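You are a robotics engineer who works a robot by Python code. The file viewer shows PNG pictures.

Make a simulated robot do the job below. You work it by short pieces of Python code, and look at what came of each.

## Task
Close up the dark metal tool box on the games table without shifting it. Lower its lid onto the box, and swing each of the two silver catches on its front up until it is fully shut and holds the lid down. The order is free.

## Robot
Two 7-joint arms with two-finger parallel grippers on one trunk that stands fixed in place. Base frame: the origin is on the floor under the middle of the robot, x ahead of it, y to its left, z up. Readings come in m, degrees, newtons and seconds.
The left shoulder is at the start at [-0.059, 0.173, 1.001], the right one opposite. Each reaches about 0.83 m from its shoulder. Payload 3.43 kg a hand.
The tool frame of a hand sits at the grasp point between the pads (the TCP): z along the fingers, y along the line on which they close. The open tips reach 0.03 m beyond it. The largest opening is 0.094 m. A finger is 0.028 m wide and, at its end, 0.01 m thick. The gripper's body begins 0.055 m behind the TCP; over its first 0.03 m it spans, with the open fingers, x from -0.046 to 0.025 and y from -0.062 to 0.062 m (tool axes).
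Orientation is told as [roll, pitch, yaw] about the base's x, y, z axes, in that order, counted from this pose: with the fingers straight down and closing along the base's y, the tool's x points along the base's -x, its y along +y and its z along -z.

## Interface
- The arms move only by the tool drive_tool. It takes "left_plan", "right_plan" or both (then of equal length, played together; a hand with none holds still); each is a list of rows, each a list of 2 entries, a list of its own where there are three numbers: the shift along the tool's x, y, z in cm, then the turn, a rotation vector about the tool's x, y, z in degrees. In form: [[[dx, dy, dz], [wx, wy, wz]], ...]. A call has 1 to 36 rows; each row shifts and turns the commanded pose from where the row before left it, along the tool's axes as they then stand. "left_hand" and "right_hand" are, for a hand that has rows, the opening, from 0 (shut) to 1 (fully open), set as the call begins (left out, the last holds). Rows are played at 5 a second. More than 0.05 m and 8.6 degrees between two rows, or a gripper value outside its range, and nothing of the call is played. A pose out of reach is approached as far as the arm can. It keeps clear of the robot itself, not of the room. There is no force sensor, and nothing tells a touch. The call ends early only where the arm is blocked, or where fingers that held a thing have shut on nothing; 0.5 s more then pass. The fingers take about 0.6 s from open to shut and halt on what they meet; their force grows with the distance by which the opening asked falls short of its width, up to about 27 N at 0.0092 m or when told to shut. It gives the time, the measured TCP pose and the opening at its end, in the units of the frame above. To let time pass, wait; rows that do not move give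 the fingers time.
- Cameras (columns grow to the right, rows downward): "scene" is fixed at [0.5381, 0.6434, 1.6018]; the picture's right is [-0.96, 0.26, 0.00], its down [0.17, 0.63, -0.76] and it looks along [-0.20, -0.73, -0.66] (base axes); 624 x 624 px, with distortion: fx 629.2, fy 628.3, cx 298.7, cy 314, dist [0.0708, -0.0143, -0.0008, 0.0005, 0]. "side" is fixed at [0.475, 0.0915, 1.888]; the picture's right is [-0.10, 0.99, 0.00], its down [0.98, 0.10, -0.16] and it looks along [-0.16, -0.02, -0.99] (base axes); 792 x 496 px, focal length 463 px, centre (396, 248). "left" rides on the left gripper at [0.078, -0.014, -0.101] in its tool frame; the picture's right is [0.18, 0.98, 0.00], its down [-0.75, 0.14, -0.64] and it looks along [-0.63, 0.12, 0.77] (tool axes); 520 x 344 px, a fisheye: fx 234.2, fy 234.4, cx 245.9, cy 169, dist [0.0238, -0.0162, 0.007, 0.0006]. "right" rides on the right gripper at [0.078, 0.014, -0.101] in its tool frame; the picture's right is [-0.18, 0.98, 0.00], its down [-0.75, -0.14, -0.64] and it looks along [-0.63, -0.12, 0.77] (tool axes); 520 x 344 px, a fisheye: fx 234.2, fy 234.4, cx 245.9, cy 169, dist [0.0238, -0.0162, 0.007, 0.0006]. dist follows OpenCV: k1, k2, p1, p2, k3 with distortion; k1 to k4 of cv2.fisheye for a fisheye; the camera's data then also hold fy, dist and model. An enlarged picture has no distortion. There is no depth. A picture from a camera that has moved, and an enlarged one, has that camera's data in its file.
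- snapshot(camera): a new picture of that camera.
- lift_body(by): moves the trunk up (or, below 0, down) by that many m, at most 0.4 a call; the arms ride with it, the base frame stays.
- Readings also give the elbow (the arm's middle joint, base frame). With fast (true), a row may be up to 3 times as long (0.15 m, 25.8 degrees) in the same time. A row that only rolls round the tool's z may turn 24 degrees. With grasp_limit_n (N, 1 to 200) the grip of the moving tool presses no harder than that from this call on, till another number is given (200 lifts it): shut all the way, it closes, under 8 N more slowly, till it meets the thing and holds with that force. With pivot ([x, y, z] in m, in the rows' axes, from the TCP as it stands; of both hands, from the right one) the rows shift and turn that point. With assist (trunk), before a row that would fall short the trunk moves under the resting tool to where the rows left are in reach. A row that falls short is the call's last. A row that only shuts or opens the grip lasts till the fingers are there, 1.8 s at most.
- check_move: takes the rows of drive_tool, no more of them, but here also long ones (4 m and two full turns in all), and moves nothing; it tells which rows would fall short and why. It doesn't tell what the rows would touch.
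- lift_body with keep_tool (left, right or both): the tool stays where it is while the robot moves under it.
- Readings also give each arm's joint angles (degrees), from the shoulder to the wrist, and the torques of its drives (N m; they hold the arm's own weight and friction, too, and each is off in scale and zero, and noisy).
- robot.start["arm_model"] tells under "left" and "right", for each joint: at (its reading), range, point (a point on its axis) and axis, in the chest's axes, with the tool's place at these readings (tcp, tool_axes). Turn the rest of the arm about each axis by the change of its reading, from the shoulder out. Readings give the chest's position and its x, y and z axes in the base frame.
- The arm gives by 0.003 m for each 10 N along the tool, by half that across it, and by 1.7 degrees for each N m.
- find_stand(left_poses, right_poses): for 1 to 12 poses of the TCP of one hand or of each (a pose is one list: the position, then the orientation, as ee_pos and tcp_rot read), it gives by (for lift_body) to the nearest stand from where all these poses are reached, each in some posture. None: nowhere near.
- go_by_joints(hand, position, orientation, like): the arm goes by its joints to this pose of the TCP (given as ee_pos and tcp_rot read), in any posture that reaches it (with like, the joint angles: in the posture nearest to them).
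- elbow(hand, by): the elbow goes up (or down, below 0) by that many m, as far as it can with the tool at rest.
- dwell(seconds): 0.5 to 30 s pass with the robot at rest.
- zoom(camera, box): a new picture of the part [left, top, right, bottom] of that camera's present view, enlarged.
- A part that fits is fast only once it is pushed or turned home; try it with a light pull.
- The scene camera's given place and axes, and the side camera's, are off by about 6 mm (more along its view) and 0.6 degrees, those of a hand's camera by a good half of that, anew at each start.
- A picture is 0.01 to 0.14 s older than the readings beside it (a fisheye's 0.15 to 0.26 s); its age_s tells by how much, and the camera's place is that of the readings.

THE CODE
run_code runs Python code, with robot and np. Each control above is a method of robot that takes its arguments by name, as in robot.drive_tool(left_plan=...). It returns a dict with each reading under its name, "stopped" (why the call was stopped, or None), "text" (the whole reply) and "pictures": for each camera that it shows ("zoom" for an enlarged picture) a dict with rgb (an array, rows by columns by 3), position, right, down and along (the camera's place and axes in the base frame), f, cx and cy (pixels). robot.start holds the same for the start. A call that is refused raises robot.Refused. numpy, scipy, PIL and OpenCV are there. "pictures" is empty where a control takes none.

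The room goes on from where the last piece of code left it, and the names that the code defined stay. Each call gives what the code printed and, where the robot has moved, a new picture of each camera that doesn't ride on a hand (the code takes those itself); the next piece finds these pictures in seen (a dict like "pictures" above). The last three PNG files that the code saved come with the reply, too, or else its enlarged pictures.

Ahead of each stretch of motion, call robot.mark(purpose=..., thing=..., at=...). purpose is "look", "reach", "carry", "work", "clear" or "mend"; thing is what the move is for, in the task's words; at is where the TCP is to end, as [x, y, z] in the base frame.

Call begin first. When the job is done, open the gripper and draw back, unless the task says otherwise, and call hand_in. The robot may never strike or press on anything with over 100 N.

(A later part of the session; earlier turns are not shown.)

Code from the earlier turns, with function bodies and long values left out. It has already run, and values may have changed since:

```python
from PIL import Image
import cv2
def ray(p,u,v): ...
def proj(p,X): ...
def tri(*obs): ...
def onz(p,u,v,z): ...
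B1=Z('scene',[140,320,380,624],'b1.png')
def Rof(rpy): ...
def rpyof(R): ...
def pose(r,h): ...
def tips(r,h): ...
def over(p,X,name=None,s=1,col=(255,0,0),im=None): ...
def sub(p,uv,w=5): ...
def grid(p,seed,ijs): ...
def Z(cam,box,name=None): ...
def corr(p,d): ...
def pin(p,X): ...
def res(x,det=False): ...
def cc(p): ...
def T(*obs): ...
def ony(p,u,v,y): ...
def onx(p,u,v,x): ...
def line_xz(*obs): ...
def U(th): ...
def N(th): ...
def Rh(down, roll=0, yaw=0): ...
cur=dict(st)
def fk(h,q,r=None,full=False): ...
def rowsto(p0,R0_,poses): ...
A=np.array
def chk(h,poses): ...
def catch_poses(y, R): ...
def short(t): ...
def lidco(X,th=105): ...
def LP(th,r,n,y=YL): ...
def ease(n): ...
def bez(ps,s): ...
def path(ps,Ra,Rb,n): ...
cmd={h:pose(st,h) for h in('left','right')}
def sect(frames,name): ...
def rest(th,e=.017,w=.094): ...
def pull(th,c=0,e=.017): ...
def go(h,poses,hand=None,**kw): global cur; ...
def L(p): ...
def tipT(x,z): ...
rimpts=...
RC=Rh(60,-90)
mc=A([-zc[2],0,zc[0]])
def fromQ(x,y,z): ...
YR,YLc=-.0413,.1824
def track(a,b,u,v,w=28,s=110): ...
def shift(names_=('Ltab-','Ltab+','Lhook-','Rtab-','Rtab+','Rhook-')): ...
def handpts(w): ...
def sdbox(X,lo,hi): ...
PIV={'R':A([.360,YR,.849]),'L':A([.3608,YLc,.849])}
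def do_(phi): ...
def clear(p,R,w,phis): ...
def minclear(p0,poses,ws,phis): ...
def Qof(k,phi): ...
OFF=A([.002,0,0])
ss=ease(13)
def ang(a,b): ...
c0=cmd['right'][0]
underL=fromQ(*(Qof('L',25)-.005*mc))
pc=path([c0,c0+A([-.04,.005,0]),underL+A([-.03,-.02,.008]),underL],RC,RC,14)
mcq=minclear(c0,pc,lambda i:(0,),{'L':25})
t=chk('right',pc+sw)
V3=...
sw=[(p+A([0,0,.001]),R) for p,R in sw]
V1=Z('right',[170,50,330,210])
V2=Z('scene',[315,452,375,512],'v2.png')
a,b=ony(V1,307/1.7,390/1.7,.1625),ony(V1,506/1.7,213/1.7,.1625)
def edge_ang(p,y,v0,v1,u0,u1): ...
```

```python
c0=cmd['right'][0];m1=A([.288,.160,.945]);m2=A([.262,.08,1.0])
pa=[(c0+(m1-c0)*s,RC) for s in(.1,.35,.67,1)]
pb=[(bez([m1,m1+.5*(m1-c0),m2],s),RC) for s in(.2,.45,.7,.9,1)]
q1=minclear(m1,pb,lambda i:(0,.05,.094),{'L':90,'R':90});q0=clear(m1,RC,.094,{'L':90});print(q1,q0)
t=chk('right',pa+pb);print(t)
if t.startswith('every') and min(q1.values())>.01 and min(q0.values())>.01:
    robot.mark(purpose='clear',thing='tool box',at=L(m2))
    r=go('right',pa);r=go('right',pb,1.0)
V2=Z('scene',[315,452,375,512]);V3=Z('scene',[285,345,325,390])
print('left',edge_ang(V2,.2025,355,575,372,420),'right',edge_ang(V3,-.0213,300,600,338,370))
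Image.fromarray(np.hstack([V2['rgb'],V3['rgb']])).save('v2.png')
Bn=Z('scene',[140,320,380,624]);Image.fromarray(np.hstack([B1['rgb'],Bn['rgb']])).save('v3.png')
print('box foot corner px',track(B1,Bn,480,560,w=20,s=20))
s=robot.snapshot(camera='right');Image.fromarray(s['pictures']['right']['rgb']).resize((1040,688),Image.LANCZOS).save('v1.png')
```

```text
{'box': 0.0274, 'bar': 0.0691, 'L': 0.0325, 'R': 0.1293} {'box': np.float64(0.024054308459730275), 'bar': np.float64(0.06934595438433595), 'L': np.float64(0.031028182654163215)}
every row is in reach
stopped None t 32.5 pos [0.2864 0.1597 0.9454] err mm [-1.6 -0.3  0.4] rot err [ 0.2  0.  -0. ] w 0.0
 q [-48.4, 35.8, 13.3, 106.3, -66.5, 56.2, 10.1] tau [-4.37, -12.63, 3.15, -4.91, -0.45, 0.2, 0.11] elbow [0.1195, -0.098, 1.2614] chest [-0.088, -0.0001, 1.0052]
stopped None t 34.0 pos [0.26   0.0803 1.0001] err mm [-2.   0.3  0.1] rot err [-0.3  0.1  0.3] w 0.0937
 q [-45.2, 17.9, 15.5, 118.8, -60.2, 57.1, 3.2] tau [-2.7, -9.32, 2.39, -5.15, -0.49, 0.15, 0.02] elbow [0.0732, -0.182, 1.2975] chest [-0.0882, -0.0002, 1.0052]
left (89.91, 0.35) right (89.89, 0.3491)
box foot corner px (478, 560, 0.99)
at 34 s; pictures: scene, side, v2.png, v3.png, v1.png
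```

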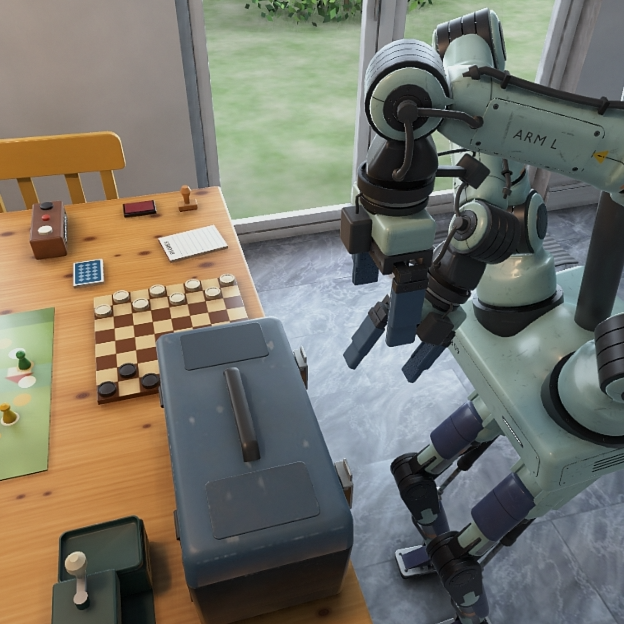

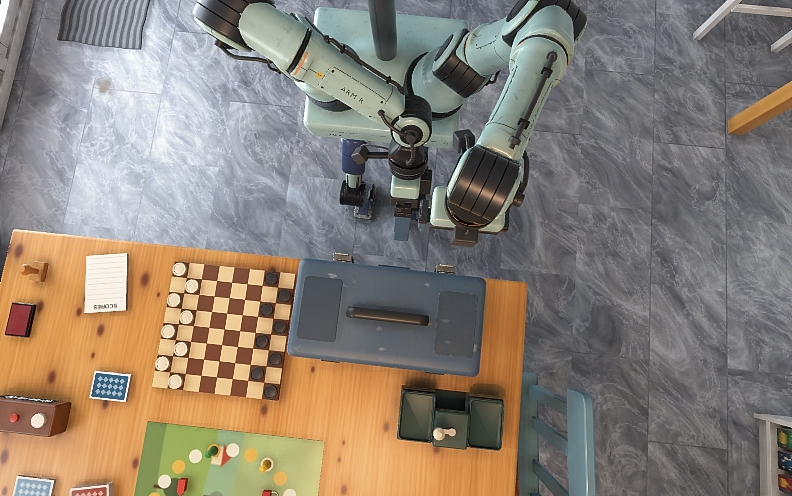

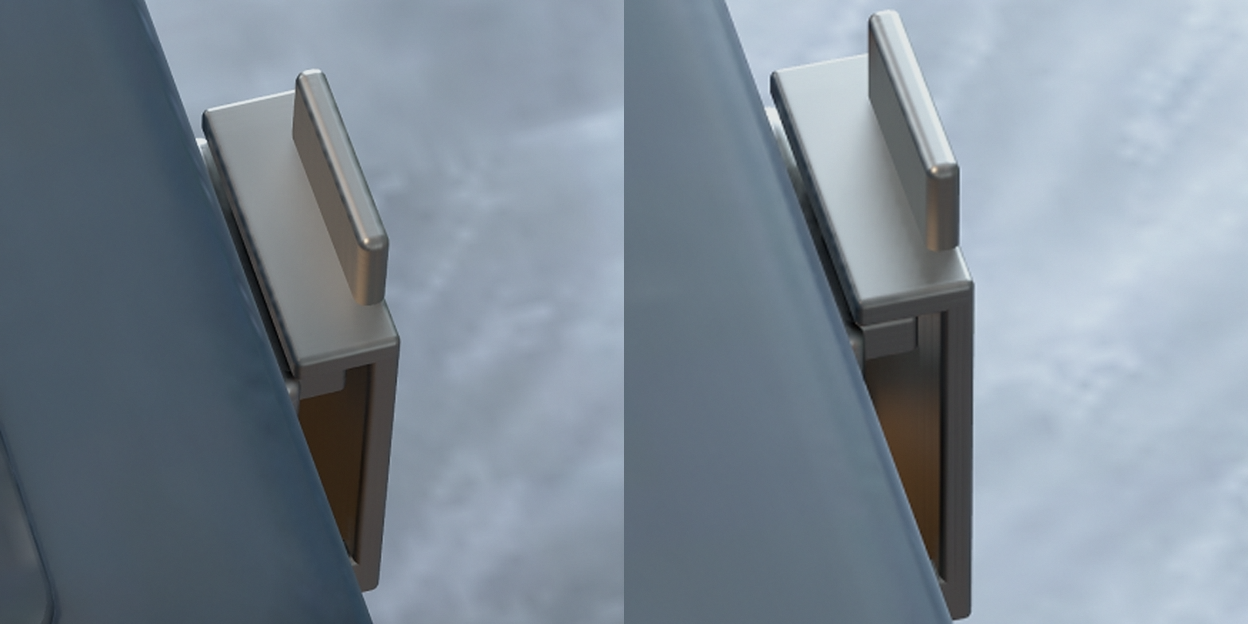

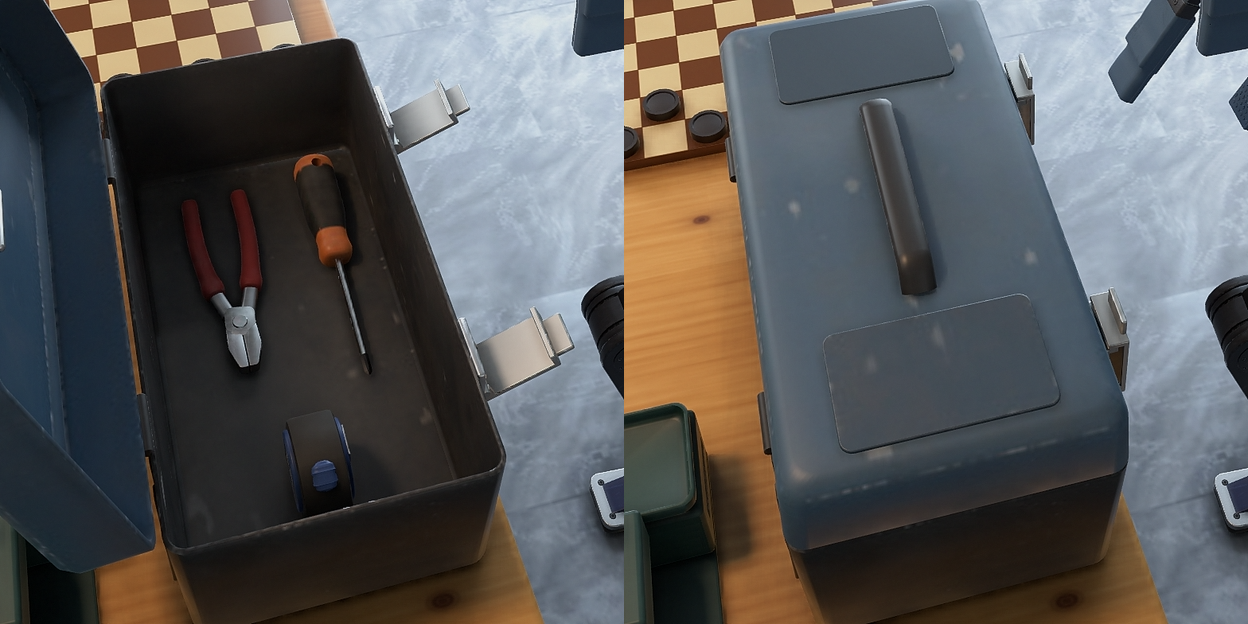

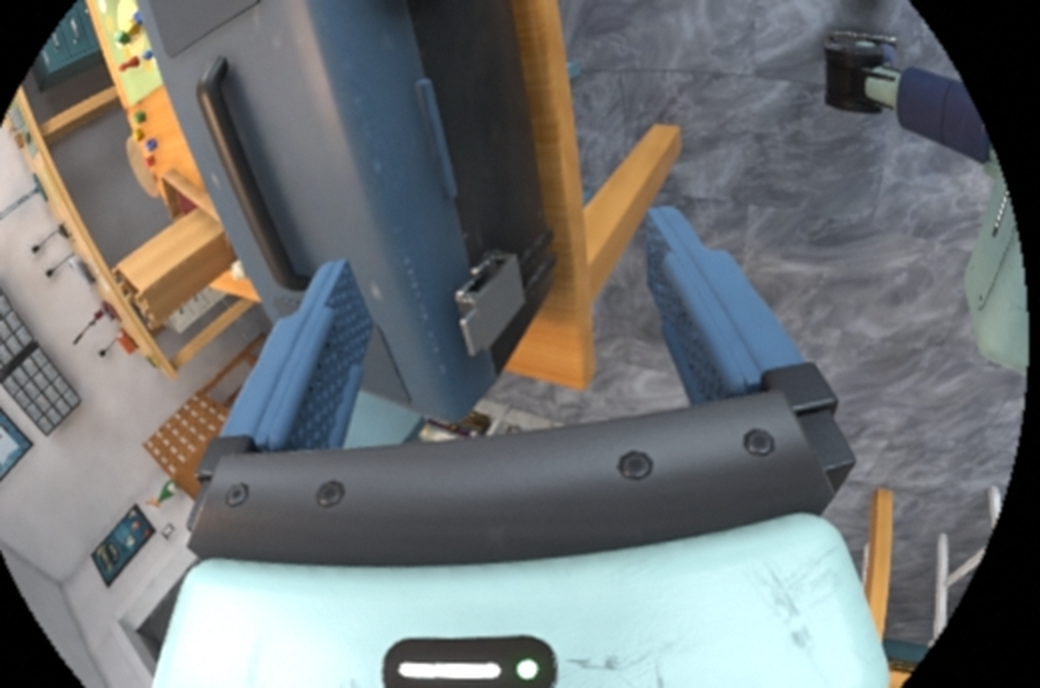

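Request:
hand_in()

```text
Handed in.
```

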